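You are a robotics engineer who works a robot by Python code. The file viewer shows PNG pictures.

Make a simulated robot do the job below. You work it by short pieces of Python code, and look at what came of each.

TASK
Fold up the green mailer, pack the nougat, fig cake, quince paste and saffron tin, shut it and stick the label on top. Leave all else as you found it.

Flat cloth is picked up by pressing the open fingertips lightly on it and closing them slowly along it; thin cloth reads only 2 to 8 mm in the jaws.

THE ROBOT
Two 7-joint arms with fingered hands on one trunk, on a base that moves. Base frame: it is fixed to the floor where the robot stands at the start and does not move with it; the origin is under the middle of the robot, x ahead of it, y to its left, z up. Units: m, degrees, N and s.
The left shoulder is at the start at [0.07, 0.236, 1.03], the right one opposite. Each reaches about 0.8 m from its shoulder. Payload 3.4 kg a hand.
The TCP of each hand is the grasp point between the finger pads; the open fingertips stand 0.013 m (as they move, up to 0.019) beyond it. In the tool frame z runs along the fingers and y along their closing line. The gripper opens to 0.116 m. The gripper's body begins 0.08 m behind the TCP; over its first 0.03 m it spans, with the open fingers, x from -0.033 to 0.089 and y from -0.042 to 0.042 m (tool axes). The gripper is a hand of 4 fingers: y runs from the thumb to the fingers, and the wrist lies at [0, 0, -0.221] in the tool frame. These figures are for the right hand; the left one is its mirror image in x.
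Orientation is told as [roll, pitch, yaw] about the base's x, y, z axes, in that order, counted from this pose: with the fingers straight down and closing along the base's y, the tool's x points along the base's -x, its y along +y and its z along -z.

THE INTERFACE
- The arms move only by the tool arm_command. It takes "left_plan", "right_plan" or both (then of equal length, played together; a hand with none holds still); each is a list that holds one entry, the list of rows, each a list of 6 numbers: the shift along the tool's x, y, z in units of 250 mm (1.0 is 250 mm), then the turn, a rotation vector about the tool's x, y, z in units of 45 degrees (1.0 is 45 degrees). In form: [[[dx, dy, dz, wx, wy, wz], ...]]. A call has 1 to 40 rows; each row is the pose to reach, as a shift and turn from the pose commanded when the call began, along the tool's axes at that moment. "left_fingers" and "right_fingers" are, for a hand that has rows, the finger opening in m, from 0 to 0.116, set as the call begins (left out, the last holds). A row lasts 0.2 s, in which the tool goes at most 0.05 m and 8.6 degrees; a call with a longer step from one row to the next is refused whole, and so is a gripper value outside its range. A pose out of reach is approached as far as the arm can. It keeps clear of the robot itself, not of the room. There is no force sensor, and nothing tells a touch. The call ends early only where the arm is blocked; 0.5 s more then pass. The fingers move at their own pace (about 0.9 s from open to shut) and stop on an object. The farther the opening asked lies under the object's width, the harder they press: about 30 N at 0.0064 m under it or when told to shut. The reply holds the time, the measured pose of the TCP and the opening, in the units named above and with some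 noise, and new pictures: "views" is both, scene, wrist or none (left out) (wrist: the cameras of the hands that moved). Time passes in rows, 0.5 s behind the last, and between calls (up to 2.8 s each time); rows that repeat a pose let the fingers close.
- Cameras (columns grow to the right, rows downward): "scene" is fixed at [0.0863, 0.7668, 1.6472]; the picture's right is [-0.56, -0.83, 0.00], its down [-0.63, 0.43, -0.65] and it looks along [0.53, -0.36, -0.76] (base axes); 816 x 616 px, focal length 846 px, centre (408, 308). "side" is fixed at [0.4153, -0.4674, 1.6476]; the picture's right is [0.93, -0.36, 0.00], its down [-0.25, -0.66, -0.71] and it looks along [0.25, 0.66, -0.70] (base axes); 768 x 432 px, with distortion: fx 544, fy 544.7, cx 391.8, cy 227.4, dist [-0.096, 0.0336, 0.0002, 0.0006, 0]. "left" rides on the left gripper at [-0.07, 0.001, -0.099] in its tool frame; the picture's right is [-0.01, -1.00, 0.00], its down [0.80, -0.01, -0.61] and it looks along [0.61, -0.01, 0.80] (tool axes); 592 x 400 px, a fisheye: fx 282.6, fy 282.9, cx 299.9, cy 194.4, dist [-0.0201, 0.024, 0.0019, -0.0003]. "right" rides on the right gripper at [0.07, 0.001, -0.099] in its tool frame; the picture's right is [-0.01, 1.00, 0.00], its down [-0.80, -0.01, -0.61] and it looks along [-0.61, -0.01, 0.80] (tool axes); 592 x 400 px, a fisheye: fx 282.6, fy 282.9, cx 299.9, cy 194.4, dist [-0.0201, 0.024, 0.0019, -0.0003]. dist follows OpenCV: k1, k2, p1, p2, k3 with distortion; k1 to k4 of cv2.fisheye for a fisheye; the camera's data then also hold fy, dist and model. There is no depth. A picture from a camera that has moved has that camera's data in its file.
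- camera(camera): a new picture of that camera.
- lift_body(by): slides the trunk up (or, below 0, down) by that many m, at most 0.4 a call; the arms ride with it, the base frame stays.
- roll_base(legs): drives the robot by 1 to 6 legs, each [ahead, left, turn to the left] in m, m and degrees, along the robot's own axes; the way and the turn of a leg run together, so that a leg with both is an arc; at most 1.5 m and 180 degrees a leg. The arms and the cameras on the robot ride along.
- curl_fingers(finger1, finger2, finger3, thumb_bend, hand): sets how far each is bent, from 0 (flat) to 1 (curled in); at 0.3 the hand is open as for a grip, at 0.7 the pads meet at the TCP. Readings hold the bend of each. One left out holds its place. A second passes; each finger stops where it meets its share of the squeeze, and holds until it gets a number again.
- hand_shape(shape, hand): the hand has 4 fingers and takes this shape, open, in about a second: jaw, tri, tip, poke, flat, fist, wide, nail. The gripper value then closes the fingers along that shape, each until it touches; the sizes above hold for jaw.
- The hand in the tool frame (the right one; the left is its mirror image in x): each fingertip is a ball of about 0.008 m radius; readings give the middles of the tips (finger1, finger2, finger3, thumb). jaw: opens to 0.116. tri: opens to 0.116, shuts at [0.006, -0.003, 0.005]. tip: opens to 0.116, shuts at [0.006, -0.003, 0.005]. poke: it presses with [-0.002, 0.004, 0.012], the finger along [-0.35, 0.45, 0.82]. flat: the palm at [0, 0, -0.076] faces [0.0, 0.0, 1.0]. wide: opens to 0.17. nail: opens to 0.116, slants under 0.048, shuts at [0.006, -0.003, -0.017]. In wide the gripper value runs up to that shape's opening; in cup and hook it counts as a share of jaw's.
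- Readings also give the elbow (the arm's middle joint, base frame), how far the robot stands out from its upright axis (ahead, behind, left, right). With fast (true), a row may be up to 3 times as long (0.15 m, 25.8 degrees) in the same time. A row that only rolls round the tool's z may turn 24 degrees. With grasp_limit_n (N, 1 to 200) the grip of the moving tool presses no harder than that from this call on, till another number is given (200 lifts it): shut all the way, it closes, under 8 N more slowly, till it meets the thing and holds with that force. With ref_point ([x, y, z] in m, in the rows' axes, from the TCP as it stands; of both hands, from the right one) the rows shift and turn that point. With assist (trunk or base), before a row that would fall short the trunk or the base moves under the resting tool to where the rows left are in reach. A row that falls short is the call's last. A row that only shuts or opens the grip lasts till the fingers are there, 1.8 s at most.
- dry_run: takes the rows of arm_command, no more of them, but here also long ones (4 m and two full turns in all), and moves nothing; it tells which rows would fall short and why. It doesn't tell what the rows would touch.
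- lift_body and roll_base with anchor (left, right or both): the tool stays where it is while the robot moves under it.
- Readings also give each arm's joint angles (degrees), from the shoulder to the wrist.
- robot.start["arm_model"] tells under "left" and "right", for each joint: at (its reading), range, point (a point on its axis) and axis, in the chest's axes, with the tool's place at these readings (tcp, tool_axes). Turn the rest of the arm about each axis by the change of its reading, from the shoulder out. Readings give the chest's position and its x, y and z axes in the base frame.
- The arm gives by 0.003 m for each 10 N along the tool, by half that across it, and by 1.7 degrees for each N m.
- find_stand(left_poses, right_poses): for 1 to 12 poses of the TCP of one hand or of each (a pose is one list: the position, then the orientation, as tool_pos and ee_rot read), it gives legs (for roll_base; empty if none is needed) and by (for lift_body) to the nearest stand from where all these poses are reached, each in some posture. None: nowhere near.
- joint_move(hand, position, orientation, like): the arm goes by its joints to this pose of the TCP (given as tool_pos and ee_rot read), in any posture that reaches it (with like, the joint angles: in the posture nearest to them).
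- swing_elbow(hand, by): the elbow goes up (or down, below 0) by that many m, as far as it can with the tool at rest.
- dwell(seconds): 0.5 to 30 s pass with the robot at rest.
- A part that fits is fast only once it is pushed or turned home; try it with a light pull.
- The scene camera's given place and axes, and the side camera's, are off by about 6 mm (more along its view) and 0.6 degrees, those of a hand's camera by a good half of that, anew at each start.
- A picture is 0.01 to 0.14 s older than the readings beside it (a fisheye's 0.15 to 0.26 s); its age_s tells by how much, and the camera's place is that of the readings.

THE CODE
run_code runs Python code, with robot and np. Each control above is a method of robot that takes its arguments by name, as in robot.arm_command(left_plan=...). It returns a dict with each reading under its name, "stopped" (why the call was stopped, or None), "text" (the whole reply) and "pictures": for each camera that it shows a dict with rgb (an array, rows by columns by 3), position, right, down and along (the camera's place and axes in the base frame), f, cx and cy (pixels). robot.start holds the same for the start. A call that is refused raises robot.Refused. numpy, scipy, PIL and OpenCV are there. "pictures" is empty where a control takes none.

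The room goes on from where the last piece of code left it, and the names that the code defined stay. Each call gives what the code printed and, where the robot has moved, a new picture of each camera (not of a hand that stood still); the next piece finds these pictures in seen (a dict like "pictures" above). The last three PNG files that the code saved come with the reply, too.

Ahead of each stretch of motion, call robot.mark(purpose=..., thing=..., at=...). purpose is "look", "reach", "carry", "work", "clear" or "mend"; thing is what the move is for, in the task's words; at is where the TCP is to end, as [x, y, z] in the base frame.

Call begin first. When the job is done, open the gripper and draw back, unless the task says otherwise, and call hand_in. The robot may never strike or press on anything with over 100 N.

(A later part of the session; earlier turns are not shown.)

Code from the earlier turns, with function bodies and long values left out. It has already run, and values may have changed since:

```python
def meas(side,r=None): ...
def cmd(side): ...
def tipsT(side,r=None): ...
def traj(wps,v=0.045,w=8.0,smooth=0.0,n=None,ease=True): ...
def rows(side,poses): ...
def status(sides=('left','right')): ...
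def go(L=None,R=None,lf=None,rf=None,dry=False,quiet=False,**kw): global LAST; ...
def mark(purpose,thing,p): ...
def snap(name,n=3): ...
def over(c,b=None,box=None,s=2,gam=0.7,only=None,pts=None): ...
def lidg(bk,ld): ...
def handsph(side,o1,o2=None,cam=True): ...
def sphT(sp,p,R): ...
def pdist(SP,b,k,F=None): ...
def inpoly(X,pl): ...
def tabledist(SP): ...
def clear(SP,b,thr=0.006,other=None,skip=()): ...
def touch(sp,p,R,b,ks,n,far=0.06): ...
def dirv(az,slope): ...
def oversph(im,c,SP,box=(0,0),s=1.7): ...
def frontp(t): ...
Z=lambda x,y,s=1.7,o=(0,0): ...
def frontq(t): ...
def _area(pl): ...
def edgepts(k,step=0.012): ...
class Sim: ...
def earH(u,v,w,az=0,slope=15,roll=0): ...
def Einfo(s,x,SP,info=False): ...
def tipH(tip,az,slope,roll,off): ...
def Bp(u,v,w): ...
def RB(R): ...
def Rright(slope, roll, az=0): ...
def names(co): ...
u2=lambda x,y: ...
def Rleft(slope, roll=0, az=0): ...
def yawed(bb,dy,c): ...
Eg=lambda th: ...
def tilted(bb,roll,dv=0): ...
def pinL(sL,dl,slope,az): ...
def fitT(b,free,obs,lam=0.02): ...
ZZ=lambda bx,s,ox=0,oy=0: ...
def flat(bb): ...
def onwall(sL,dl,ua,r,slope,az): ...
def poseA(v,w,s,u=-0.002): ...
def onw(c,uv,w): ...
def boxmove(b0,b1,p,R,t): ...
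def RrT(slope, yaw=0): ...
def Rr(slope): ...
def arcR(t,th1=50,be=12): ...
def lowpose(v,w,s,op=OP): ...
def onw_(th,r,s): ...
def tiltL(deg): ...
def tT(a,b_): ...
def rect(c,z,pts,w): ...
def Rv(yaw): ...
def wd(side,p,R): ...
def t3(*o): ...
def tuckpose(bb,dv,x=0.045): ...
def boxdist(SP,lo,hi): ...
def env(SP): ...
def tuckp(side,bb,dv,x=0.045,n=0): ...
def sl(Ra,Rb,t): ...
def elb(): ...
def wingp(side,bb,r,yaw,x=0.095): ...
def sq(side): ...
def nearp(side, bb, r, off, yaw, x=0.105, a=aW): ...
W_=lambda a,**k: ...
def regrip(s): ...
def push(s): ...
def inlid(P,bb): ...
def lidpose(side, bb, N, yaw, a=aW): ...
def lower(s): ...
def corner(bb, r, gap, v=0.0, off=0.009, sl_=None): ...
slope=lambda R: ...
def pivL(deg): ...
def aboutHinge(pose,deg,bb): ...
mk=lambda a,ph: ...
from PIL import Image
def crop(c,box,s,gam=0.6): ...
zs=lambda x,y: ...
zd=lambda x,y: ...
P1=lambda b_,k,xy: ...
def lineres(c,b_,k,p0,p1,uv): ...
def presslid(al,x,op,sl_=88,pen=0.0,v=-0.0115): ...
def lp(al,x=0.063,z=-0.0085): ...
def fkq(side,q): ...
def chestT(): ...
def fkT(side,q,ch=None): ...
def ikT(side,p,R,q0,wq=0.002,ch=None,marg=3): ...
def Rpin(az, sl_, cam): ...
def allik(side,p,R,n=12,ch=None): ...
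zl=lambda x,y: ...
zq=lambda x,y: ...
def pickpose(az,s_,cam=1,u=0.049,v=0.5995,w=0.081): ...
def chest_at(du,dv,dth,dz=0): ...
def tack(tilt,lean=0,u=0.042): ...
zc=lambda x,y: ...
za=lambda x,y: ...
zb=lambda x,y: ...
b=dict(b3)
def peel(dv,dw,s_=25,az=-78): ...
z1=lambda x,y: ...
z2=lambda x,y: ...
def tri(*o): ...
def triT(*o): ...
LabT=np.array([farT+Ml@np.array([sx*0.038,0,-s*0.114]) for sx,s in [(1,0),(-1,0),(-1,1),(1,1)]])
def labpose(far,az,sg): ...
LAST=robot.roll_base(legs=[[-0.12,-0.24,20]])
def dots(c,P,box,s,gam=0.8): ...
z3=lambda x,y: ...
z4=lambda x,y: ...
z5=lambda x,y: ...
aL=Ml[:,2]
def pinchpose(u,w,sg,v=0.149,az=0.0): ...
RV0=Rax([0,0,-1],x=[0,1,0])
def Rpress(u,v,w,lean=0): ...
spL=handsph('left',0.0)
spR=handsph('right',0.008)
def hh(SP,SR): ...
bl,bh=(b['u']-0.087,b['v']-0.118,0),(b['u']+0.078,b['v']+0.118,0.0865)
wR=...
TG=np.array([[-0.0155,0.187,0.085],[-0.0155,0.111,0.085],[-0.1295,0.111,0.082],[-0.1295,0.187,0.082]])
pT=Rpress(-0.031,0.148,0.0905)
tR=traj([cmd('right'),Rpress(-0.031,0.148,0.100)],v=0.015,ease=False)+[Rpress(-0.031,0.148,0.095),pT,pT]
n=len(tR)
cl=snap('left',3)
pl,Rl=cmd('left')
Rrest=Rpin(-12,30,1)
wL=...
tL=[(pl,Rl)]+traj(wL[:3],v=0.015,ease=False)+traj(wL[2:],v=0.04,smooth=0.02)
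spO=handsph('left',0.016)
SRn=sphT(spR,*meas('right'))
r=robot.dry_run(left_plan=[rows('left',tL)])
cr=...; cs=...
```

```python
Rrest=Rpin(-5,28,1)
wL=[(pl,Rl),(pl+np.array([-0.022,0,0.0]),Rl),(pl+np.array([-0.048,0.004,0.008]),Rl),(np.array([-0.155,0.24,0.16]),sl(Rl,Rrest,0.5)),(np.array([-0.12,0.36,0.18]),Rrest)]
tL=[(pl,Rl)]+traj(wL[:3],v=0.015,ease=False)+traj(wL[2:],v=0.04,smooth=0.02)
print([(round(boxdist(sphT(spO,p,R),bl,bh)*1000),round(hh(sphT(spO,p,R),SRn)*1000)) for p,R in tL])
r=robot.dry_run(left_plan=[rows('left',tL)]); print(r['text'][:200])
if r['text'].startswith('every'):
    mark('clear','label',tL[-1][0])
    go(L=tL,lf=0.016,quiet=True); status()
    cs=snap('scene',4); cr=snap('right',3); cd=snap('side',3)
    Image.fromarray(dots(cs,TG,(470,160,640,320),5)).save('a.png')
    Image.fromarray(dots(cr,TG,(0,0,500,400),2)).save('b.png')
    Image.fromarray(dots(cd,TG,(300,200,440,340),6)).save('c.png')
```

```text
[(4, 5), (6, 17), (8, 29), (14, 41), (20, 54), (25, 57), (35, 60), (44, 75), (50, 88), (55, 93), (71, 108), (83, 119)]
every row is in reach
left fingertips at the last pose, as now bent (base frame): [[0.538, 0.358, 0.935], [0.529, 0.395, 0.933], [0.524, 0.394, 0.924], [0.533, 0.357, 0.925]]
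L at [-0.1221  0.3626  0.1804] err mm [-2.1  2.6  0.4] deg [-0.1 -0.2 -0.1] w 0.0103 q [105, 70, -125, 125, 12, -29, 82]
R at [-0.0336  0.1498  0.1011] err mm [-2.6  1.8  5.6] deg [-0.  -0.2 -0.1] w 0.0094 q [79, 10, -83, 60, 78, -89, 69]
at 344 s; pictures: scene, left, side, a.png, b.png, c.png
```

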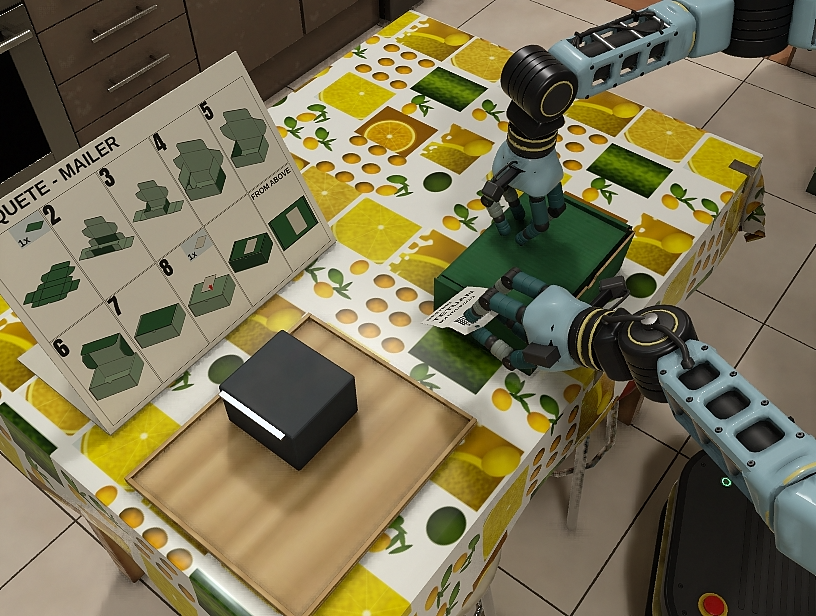

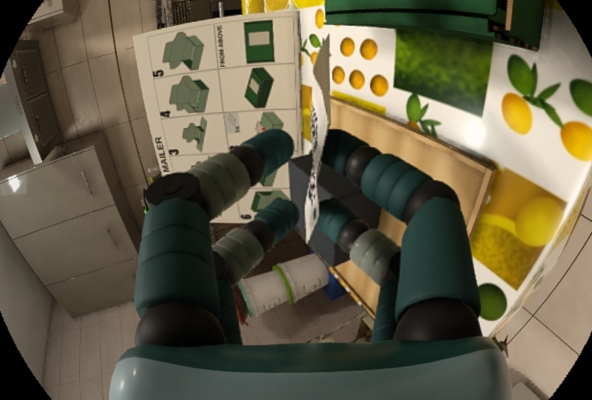

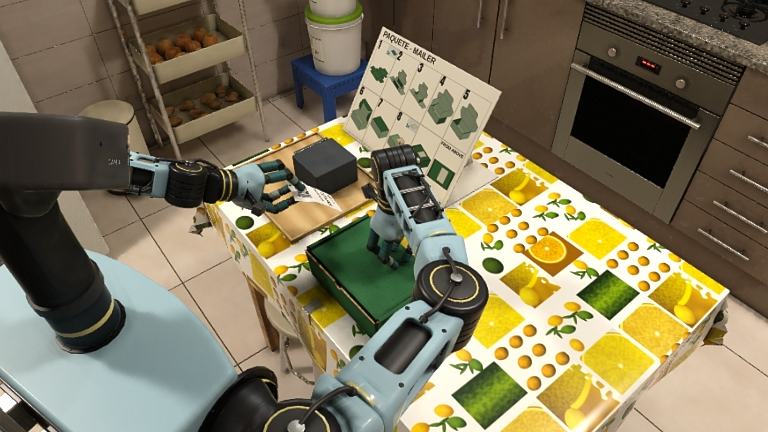

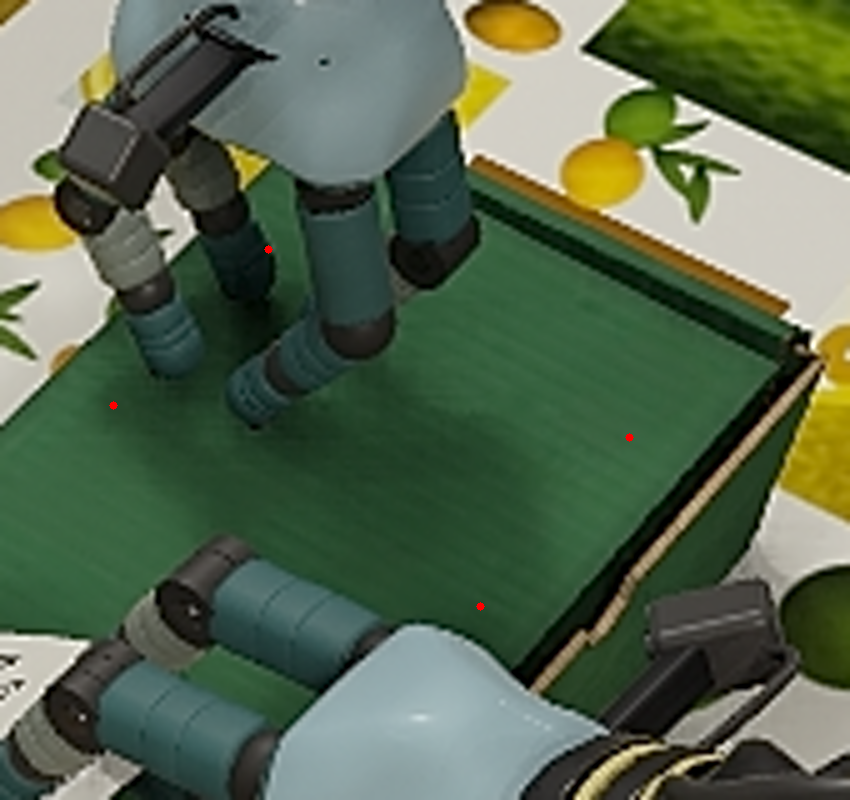

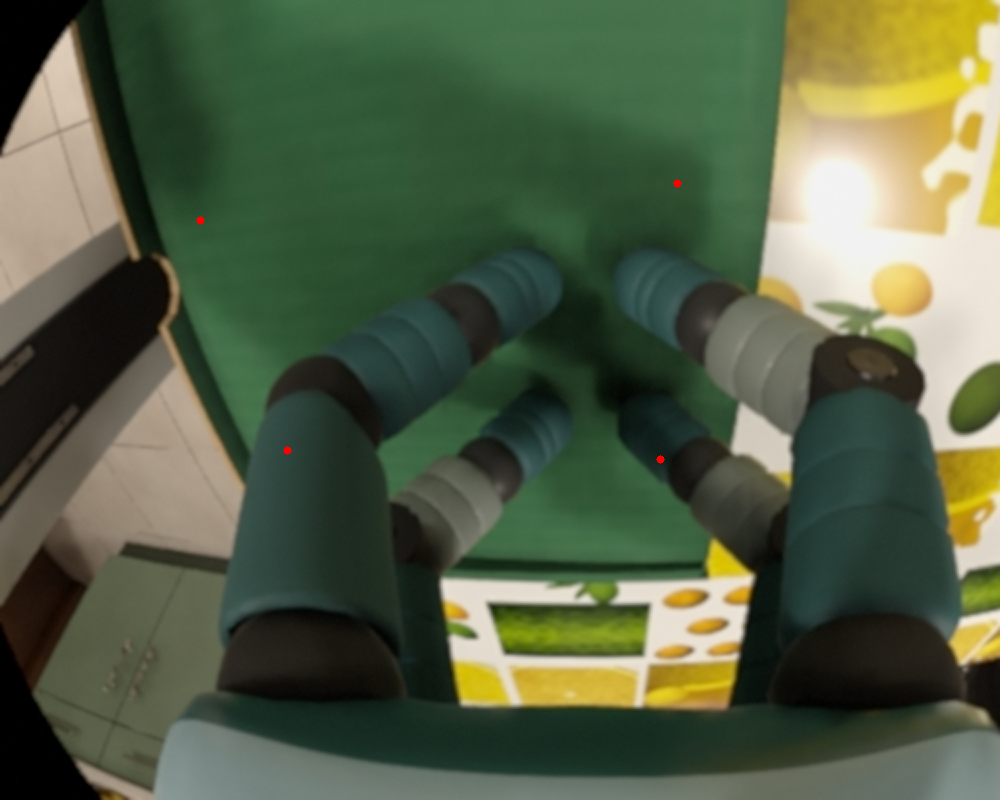

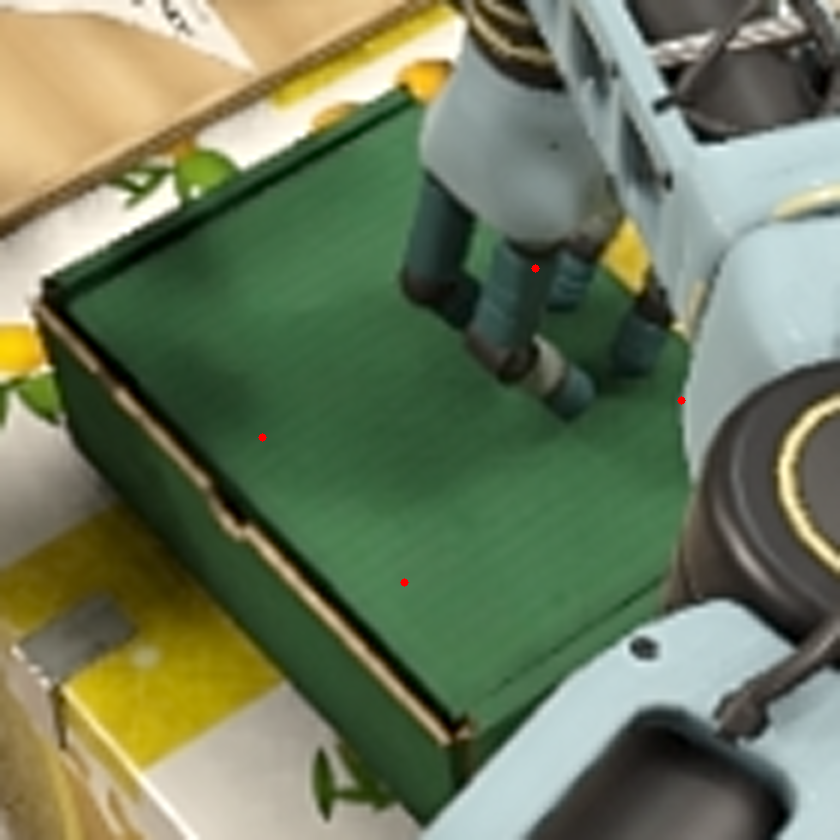

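```python
cl=snap('left',4); cs=snap('scene',4); cd=snap('side',4)
Image.fromarray(crop(cl,(230,10,410,270),4,0.7)).save('a.png')
Image.fromarray(crop(cs,(400,255,560,385),6,0.8)).save('b.png')
Image.fromarray(crop(cd,(240,145,360,235),8,1.0)).save('c.png')
print(LAST['left_bend'],LAST['left_gripper_width']); pm,Rm_=meas('left'); print(np.round((np.array(tipsT('left'))-pm)@Rm_,4))
print(np.round(tipsT('right'),4)); print(LAST['text'])
```

```text
[0.67, 0.69, 0.67, 0.66] 0.0103
[[-0.0188  0.0119  0.0036]
 [ 0.0187  0.0103  0.0038]
 [ 0.019  -0.013   0.0036]
 [-0.0185 -0.0119  0.0042]]
[[-0.0211  0.1687  0.0965]
 [-0.0205  0.1306  0.0974]
 [-0.0479  0.1312  0.0963]
 [-0.0472  0.169   0.0959]]
clock: 344.2
left_tool_pos: [0.5257, 0.3757, 0.9307]
left_ee_rot: [62.2, -0.1, -77.2]
left_gripper_width: 0.0103
left_shape: jaw
left_bend: [0.67, 0.69, 0.67, 0.66]
left_fingertips: [[-0.0188, 0.0119, 0.0036], [0.0187, 0.0103, 0.0038], [0.019, -0.013, 0.0036], [-0.0185, -0.0119, 0.0042]]
left_joint angles: [104.8, 70.0, -125.4, 125.4, 12.3, -29.0, 82.0]
left_elbow: [0.0544, 0.3906, 1.142]
right_tool_pos: [0.6754, 0.2005, 0.8514]
right_ee_rot: [0.2, 0.0, -72.2]
right_gripper_width: 0.0094
right_shape: jaw
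right_bend: [0.67, 0.67, 0.66, 0.67]
right_fingertips: [[0.0189, 0.0125, 0.0046], [-0.0192, 0.0131, 0.0037], [-0.0186, -0.0143, 0.0048], [0.0192, -0.0136, 0.0052]]
right_joint angles: [79.3, 9.8, -83.1, 59.5, 78.2, -88.8, 68.7]
right_elbow: [0.6293, -0.1036, 1.083]
left joints allow a turn about the tool's z of: [270.0, -200.0]
trunk travel left (down, up): [-0.638, 0.302]
robot x, y, heading: [0.2037, -0.1107, 37.2]
stands out: [0.62, 0.263, 0.558, 0.323]
chest position: [0.204, -0.1051, 1.1306]
chest axes: [[0.795, 0.6066, -0.0007], [-0.6066, 0.795, -0.001], [0.0, 0.0012, 1.0]]
at 344 s; pictures: a.png, b.png, c.png
```

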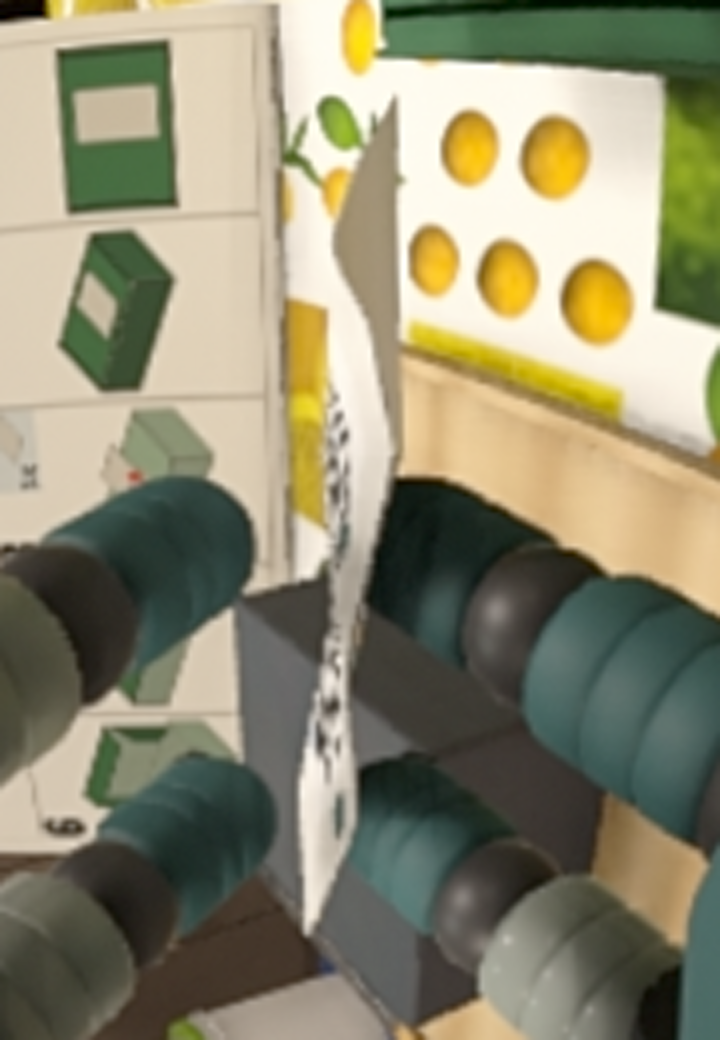

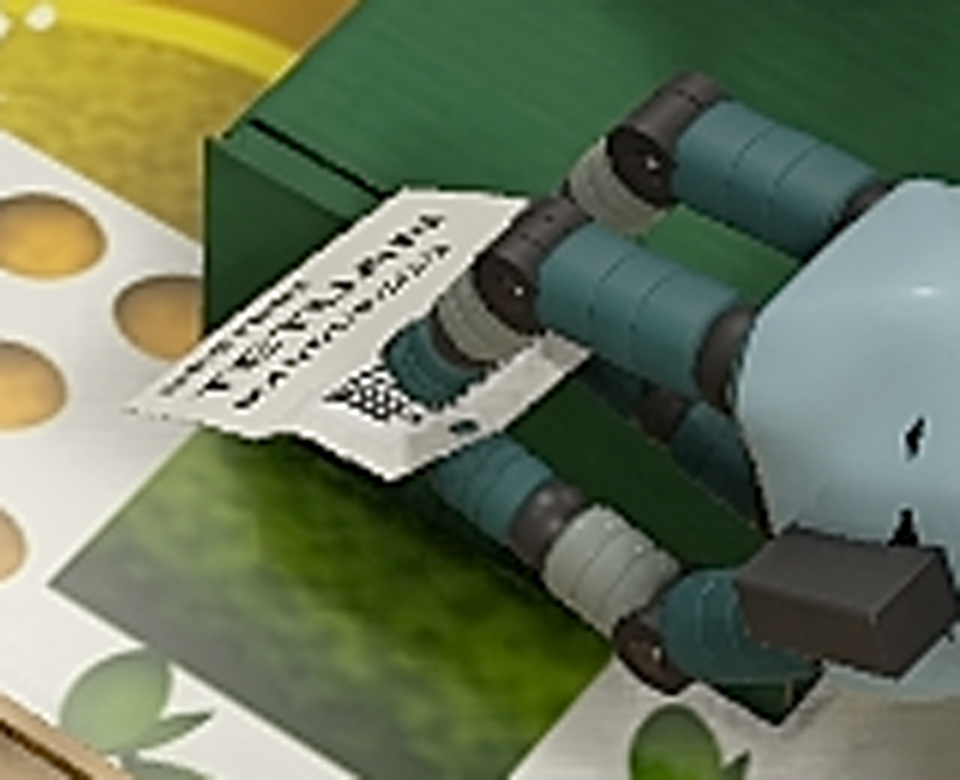

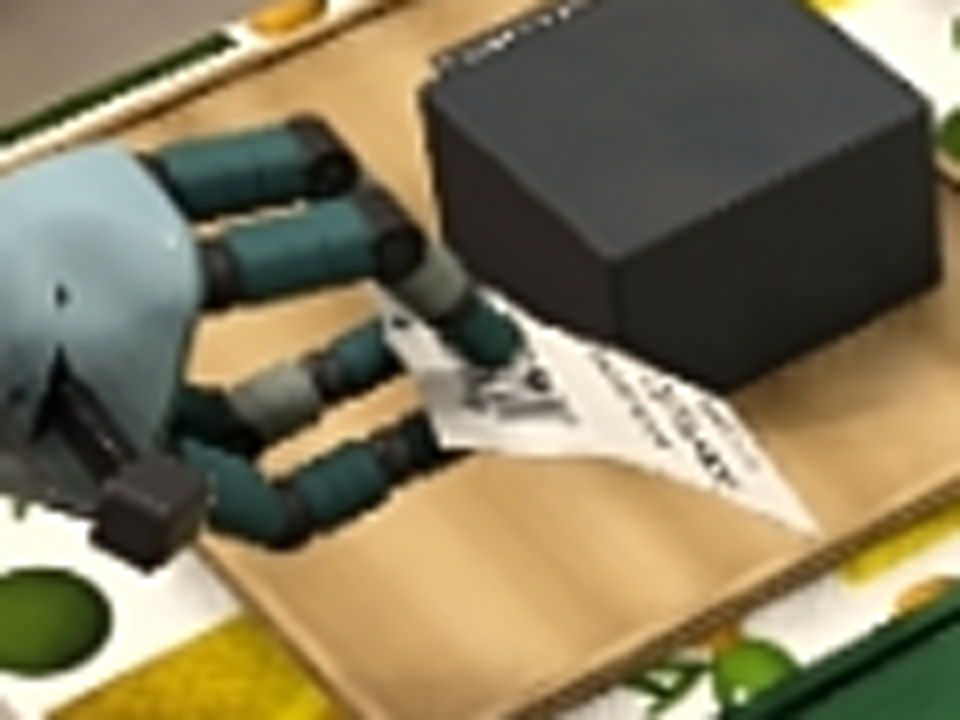

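```python
ZA=lambda o,s:(lambda x,y:np.array([o[0]+(x+0.5)/s-0.5,o[1]+(y+0.5)/s-0.5]))
q1,q2,q3=ZA((400,255),6),ZA((240,145),8),ZA((230,10),4)
A_l=triT((cs,q1(125,410)),(cd,q2(728,398))); B_l=triT((cs,q1(405,187)),(cd,q2(817,536)),(cl,q3(396,97)))
C_l=triT((cd,q2(440,445)),(cl,q3(397,462))); D_l=triT((cs,q1(393,480)),(cd,q2(372,282)),(cl,q3(308,935)))
L2=np.array([A_l,B_l,C_l,D_l]); print(L2); LT2=(L2-pm)@Rm_; print(np.round(LT2,4)); print(np.round(LabT,4))
print([round(float(np.linalg.norm(L2[i]-L2[(i+1)%4])),4) for i in range(4)])
cr=snap('right',3)
Image.fromarray(over(cs,b,(420,160,650,380),4)).save('a.png')
Image.fromarray(over(cd,b,(290,190,450,350),6)).save('b.png')
for op in (0.008,0.05,0.086,0.108):
    s_=handsph('right',op); print(op,np.round(s_[[0,4,8,12,15],1:3],3).tolist())
```

```text
res px [0.4 0.7]
  res px [1.2 1.  0.8]
  res px [0.1 0. ]
  res px [1.4 1.6 0.9]
[[-0.0335  0.3694  0.1033]
 [-0.051   0.2975  0.1197]
 [-0.139   0.3272  0.1787]
 [-0.1167  0.3988  0.1761]]
[[ 0.0148 -0.0273  0.1135]
 [-0.0584 -0.018   0.0962]
 [-0.0367 -0.0079 -0.0112]
 [ 0.0366 -0.0027  0.0039]]
[[ 0.0186  0.      0.1124]
 [-0.0558  0.      0.097 ]
 [-0.0327  0.     -0.0147]
 [ 0.0418  0.      0.0007]]
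[0.0758, 0.11, 0.075, 0.1144]
0.008 [[0.011, 0.004], [0.025, -0.012], [0.04, -0.033], [0.034, -0.056], [0.03, -0.073]]
0.05 [[0.033, 0.005], [0.045, -0.013], [0.056, -0.037], [0.042, -0.058], [0.032, -0.074]]
0.086 [[0.051, 0.005], [0.057, -0.015], [0.06, -0.039], [0.044, -0.059], [0.032, -0.074]]
0.108 [[0.062, 0.005], [0.062, -0.016], [0.059, -0.039], [0.043, -0.059], [0.032, -0.074]]
at 344 s; pictures: a.png, b.png
```

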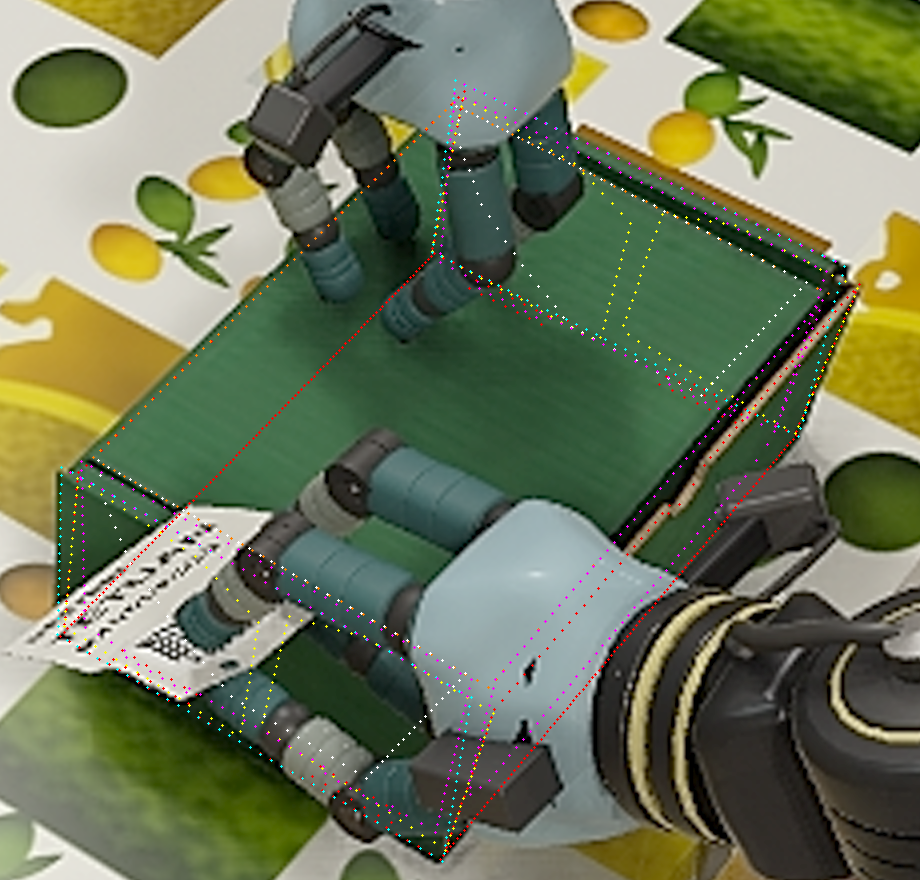

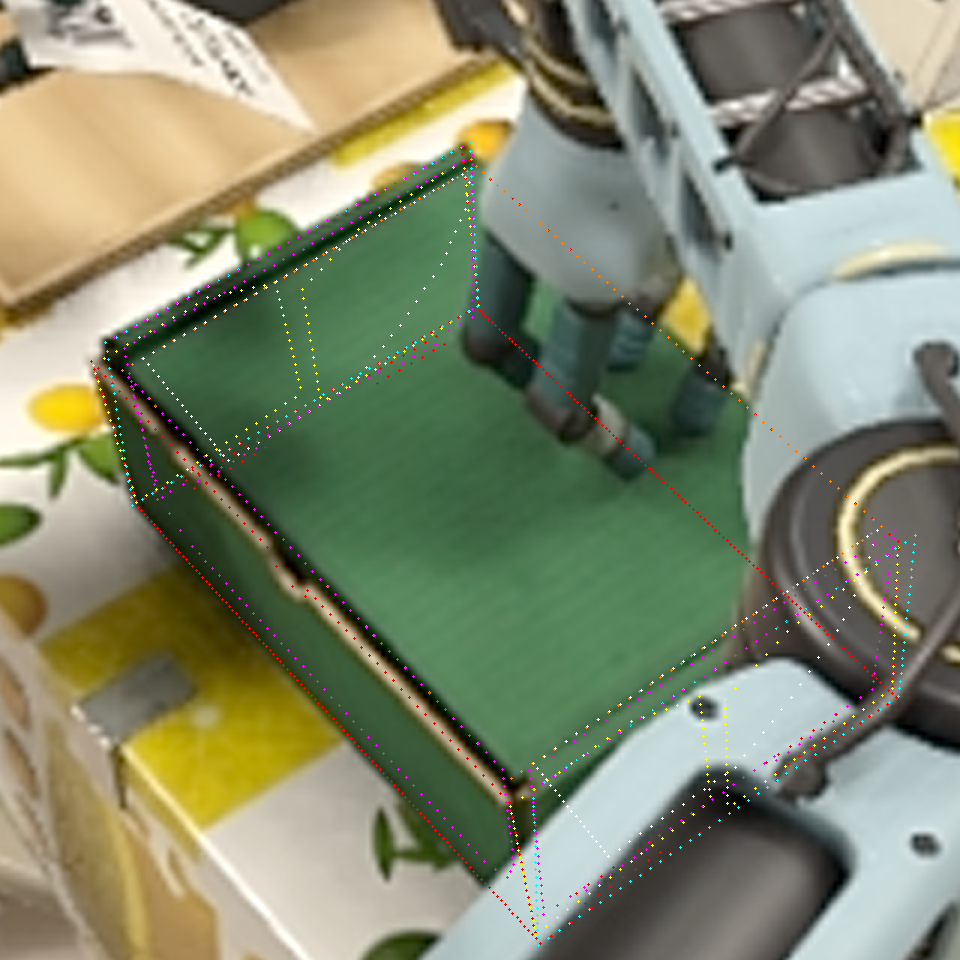

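```python
cenT=(LT2[2]+LT2[3])/2+0.0126*aL; print(np.round(cenT,4))
fin=pinchpose(-0.1075,0.1105,33)
wL1=[cmd('left'),pinchpose(-0.105,0.182,23,v=0.27,az=-8),pinchpose(-0.095,0.172,22,v=0.17),pinchpose(-0.0945,0.158,22)]
wL2=[wL1[-1],pinchpose(-0.0945,0.1435,22),pinchpose(-0.101,0.131,25),pinchpose(-0.106,0.120,29),fin]
tL=traj(wL1,v=0.035,smooth=0.015)+traj(wL2,v=0.011,w=4,ease=False); print(len(tL))
pr,Rr=cmd('right')
hov=Rpress(-0.0065,0.149,0.16)
tR=traj([(pr,Rr),(pr+np.array([0.003,0,0.03]),Rr),hov],smooth=0.01,n=4); tR=tR+[tR[-1]]*(len(tL)-len(tR))
spL=handsph('left',0.010); spW=handsph('right',0.116)
for (p,R),(p2,R2) in zip(tL,tR):
    SP=sphT(spL,p,R); SR=sphT(spR,p2,R2); Lq=p+LT2@R.T
    print(np.round(p,3),'box',round(boxdist(SP,bl,bh)*1000),'LR',round(hh(SP,SR)*1000),'A',np.round(Lq[0],3),'B',np.round(Lq[1],3))
SP=sphT(spL,*fin); print('lower tips',np.round(SP[[32,48],:3],4))
for w_ in (0.16,0.13,0.11,0.09): print(w_,round(hh(SP,sphT(spW,*Rpress(-0.0065,0.149,w_)))*1000))
print(robot.dry_run(left_plan=[rows('left',tL)],right_plan=[rows('right',tR+[Rpress(-0.0065,0.149,0.12),Rpress(-0.0065,0.149,0.084)])[:len(tL)]])['text'][:200])
print(robot.dry_run(right_plan=[rows('right',[hov,Rpress(-0.0065,0.149,0.12),Rpress(-0.0065,0.149,0.084)])])['text'][:200], wd('right',*Rpress(-0.0065,0.149,0.084)))
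```

```text
[-0.0026 -0.0053  0.0087]
13
[-0.118  0.345  0.182] box 76 LR 108 A [-0.029  0.355  0.106] B [-0.045  0.282  0.121]
[-0.115  0.314  0.185] box 66 LR 93 A [-0.024  0.331  0.113] B [-0.037  0.257  0.126]
[-0.112  0.284  0.189] box 67 LR 92 A [-0.02   0.306  0.12 ] B [-0.03   0.232  0.13 ]
[-0.109  0.253  0.188] box 65 LR 67 A [-0.017  0.281  0.121] B [-0.024  0.206  0.131]
[-0.106  0.223  0.186] box 62 LR 43 A [-0.014  0.254  0.119] B [-0.018  0.179  0.128]
[-0.103  0.193  0.182] box 59 LR 28 A [-0.013  0.227  0.116] B [-0.013  0.152  0.125]
[-0.101  0.163  0.174] box 50 LR 30 A [-0.011  0.2    0.108] B [-0.01   0.125  0.117]
[-0.101  0.15   0.166] box 43 LR 30 A [-0.011  0.187  0.101] B [-0.009  0.112  0.11 ]
[-0.101  0.15   0.156] box 33 LR 34 A [-0.011  0.187  0.09 ] B [-0.009  0.112  0.1  ]
[-0.103  0.15   0.147] box 24 LR 40 A [-0.015  0.187  0.079] B [-0.013  0.112  0.088]
[-0.108  0.15   0.138] box 17 LR 48 A [-0.022  0.187  0.066] B [-0.02   0.112  0.075]
[-0.111  0.15   0.128] box 10 LR 53 A [-0.03   0.187  0.052] B [-0.028  0.112  0.061]
[-0.112  0.15   0.12 ] box 5 LR 53 A [-0.036  0.187  0.038] B [-0.033  0.112  0.047]
lower tips [[-0.1184  0.1693  0.1095]
 [-0.112   0.1321  0.1053]]
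0.16 19
0.13 11
0.11 12
0.09 15
every row is in reach
left fingertips at the last pose, as now bent (base frame): [[0.617, 0.165, 0.876], [0.599, 0.198, 0.878], [0.587, 0.194, 0.859], [0.605, 0.161, 0.856]]
right fingertips at the l
every row is in reach
right fingertips at the last pose, as now bent (base frame): [[0.706, 0.23, 0.836], [0.719, 0.194, 0.836], [0.693, 0.186, 0.835], [0.682, 0.222, 0.835]] 0.5515150117913018
at 344 s; pictures: scene, side
```

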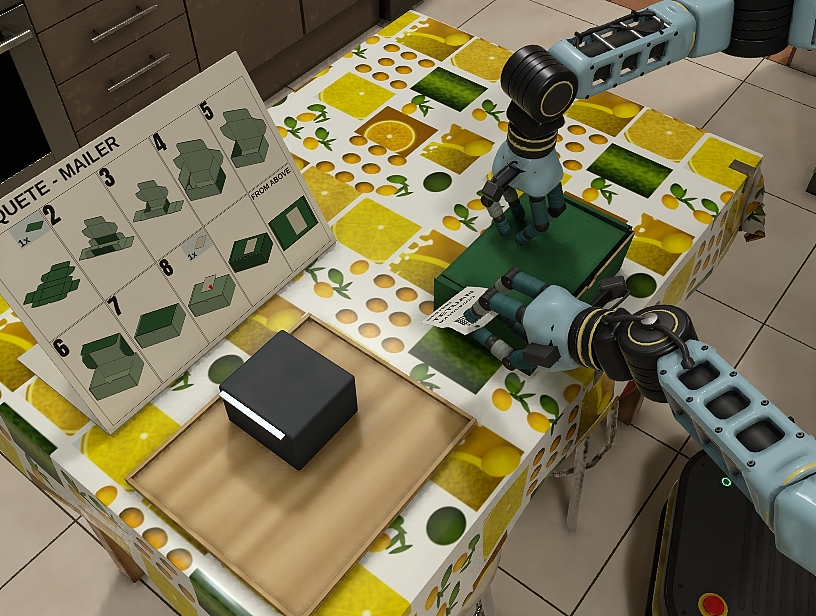

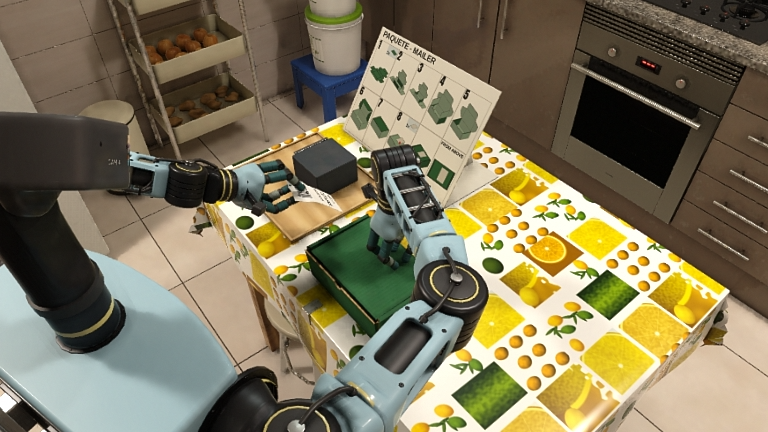

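```python
mark('mend','label',fin[0])
go(L=tL,R=tR,quiet=True); status()
cl=snap('left',3); cs=snap('scene',4); cd=snap('side',4); cr=snap('right',3)
Image.fromarray(dots(cs,TG,(470,160,640,320),5)).save('a.png')
Image.fromarray(dots(cr,TG,(0,0,500,400),2)).save('b.png')
Image.fromarray(dots(cl,TG,(150,0,500,300),3,0.6)).save('c.png')
```

```text
L at [-0.114   0.151   0.1215] err mm [-1.8  1.2  1.6] deg [0.1 0.1 0. ] w 0.0104 q [82, 17, -110, 116, 15, -88, 100]
R at [-0.0073  0.1478  0.1645] err mm [-0.8 -1.2 -0.5] deg [ 0.   0.1 -0.1] w 0.0092 q [86, 7, -80, 52, 80, -95, 64]
at 347 s; pictures: scene, right, left, side, a.png, b.png, c.png
```

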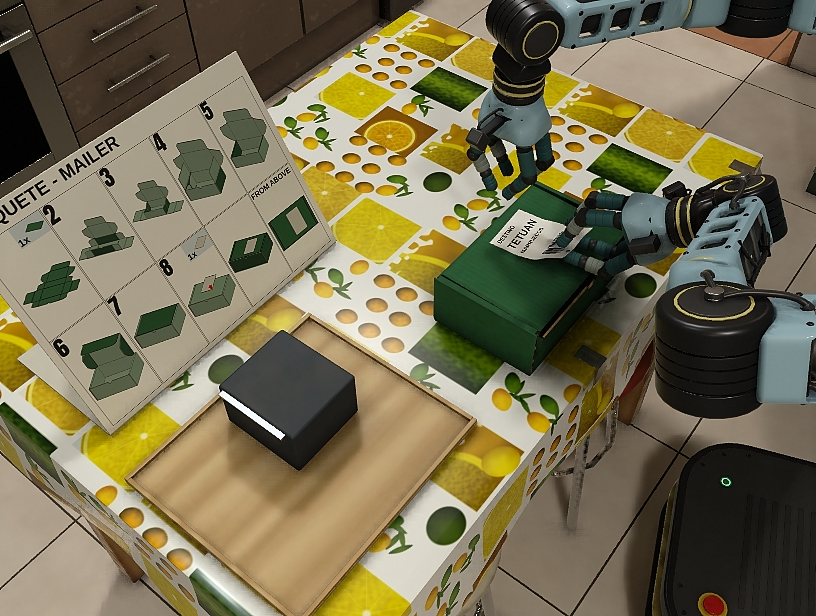

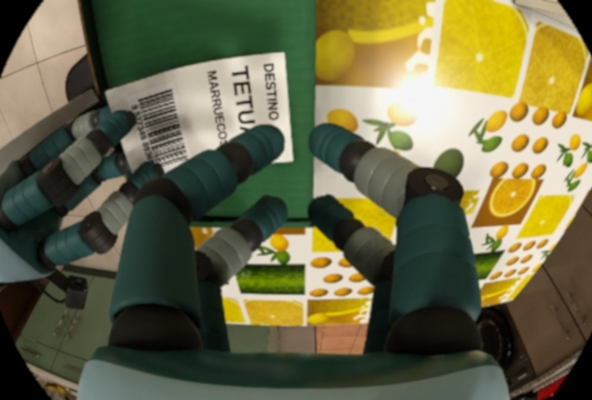

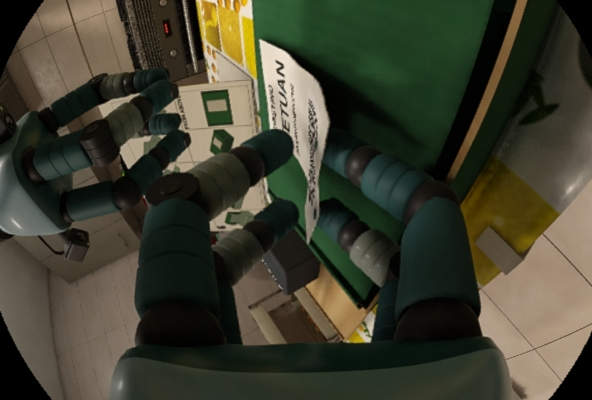

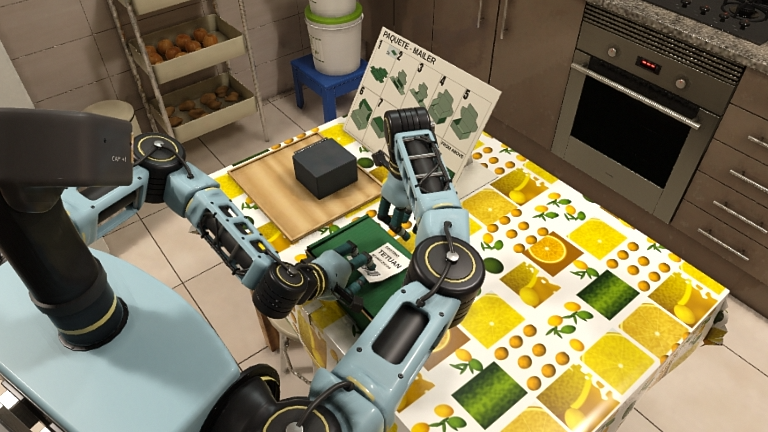

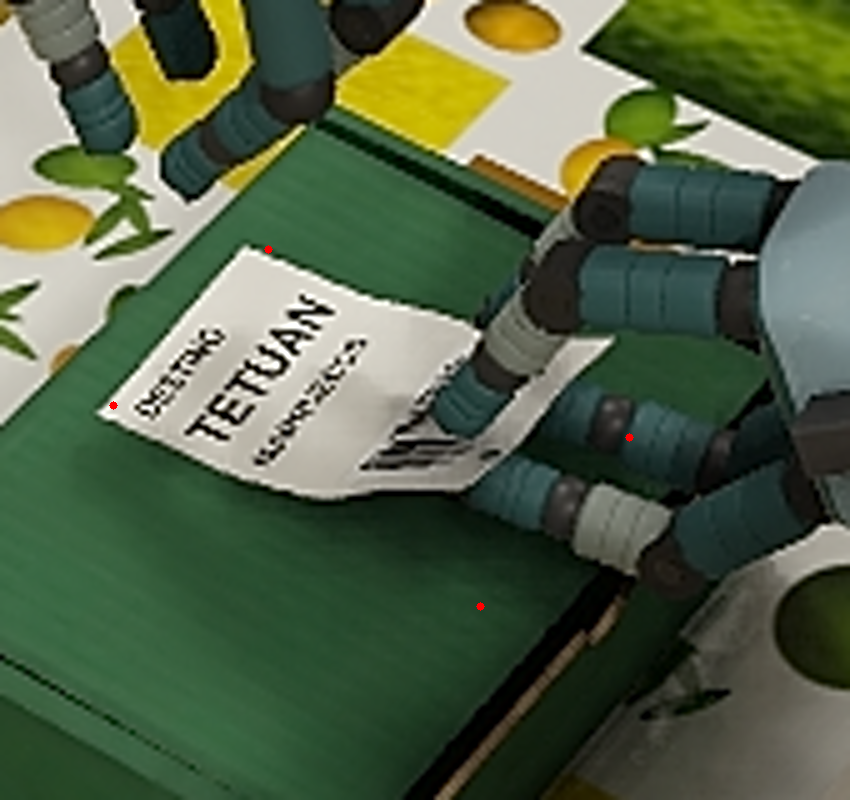

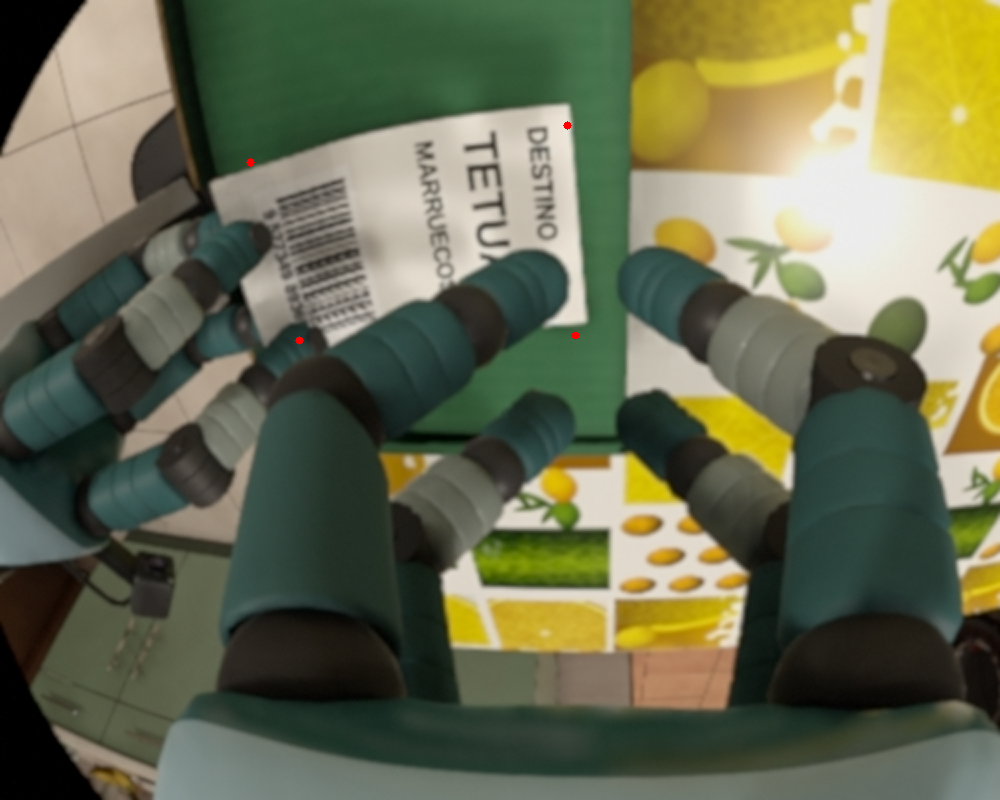

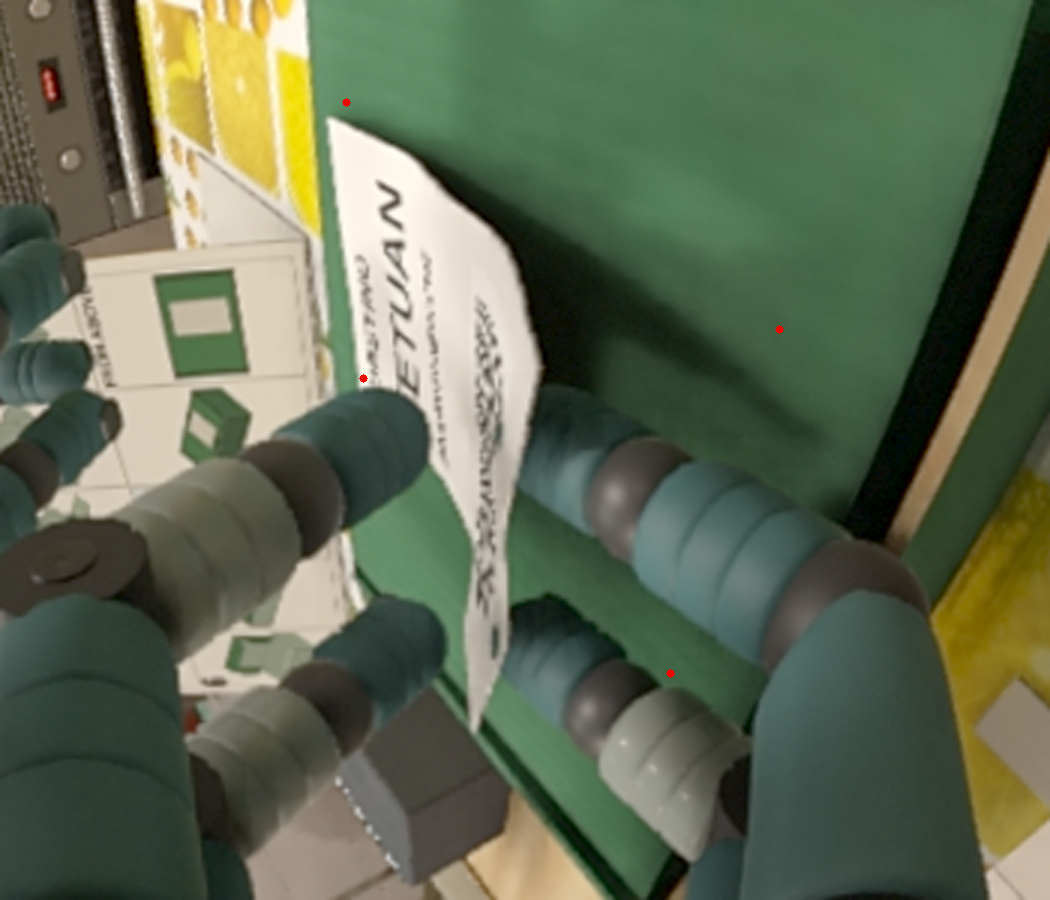

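```python
q4=ZA((470,160),5); q5=ZA((0,0),2)
A_l=triT((cs,q4(98,412)),(cr,q5(569,104))); B_l=triT((cs,q4(245,245)),(cr,q5(587,323))); print(A_l,B_l)
vC=(A_l[1]+B_l[1])/2; print(vC)
uR=-0.0705+0.066
tR=[Rpress(uR,vC,w_) for w_ in (0.152,0.140,0.127,0.115,0.105,0.097,0.091,0.086,0.084)]
SPn=sphT(spL,*meas('left')); print([round(hh(SPn,sphT(spW,*x))*1000) for x in tR])
mark('work','label',tR[-1][0])
go(R=tR,rf=0.116,quiet=True); status(); print(np.round(tipsT('right'),4),LAST['right_bend'])
cl=snap('left',3); cs=snap('scene',4); cd=snap('side',4); cr=snap('right',3)
Image.fromarray(dots(cs,TG,(470,160,640,320),5)).save('a.png')
Image.fromarray(dots(cr,TG,(0,0,500,400),2)).save('b.png')
Image.fromarray(dots(cl,TG,(150,0,500,300),3,0.6)).save('c.png')
```

```text
res px [0.4 0.1]
  res px [0.5 0.3]
[-0.0145  0.194   0.0874] [-0.011   0.1179  0.0885]
0.15595
[19, 16, 14, 15, 17, 18, 19, 20, 20]
L at [-0.1123  0.1517  0.1195] err mm [-0.2  1.9 -0.4] deg [-0.2  0.1  0.1] w 0.0106 q [82, 17, -110, 116, 15, -87, 100]
R at [-0.0048  0.1566  0.0927] err mm [-0.3  0.6  3.7] deg [ 0.3  1.2 -0.2] w 0.1155 q [79, 2, -80, 42, 77, -88, 59]
[[ 0.0612  0.1755  0.0872]
 [ 0.0609  0.1379  0.0862]
 [-0.0734  0.1378  0.0898]
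 [-0.0727  0.176   0.0903]] [0.3, 0.3, 0.28, 0.27]
at 350 s; pictures: scene, right, side, a.png, b.png, c.png
```

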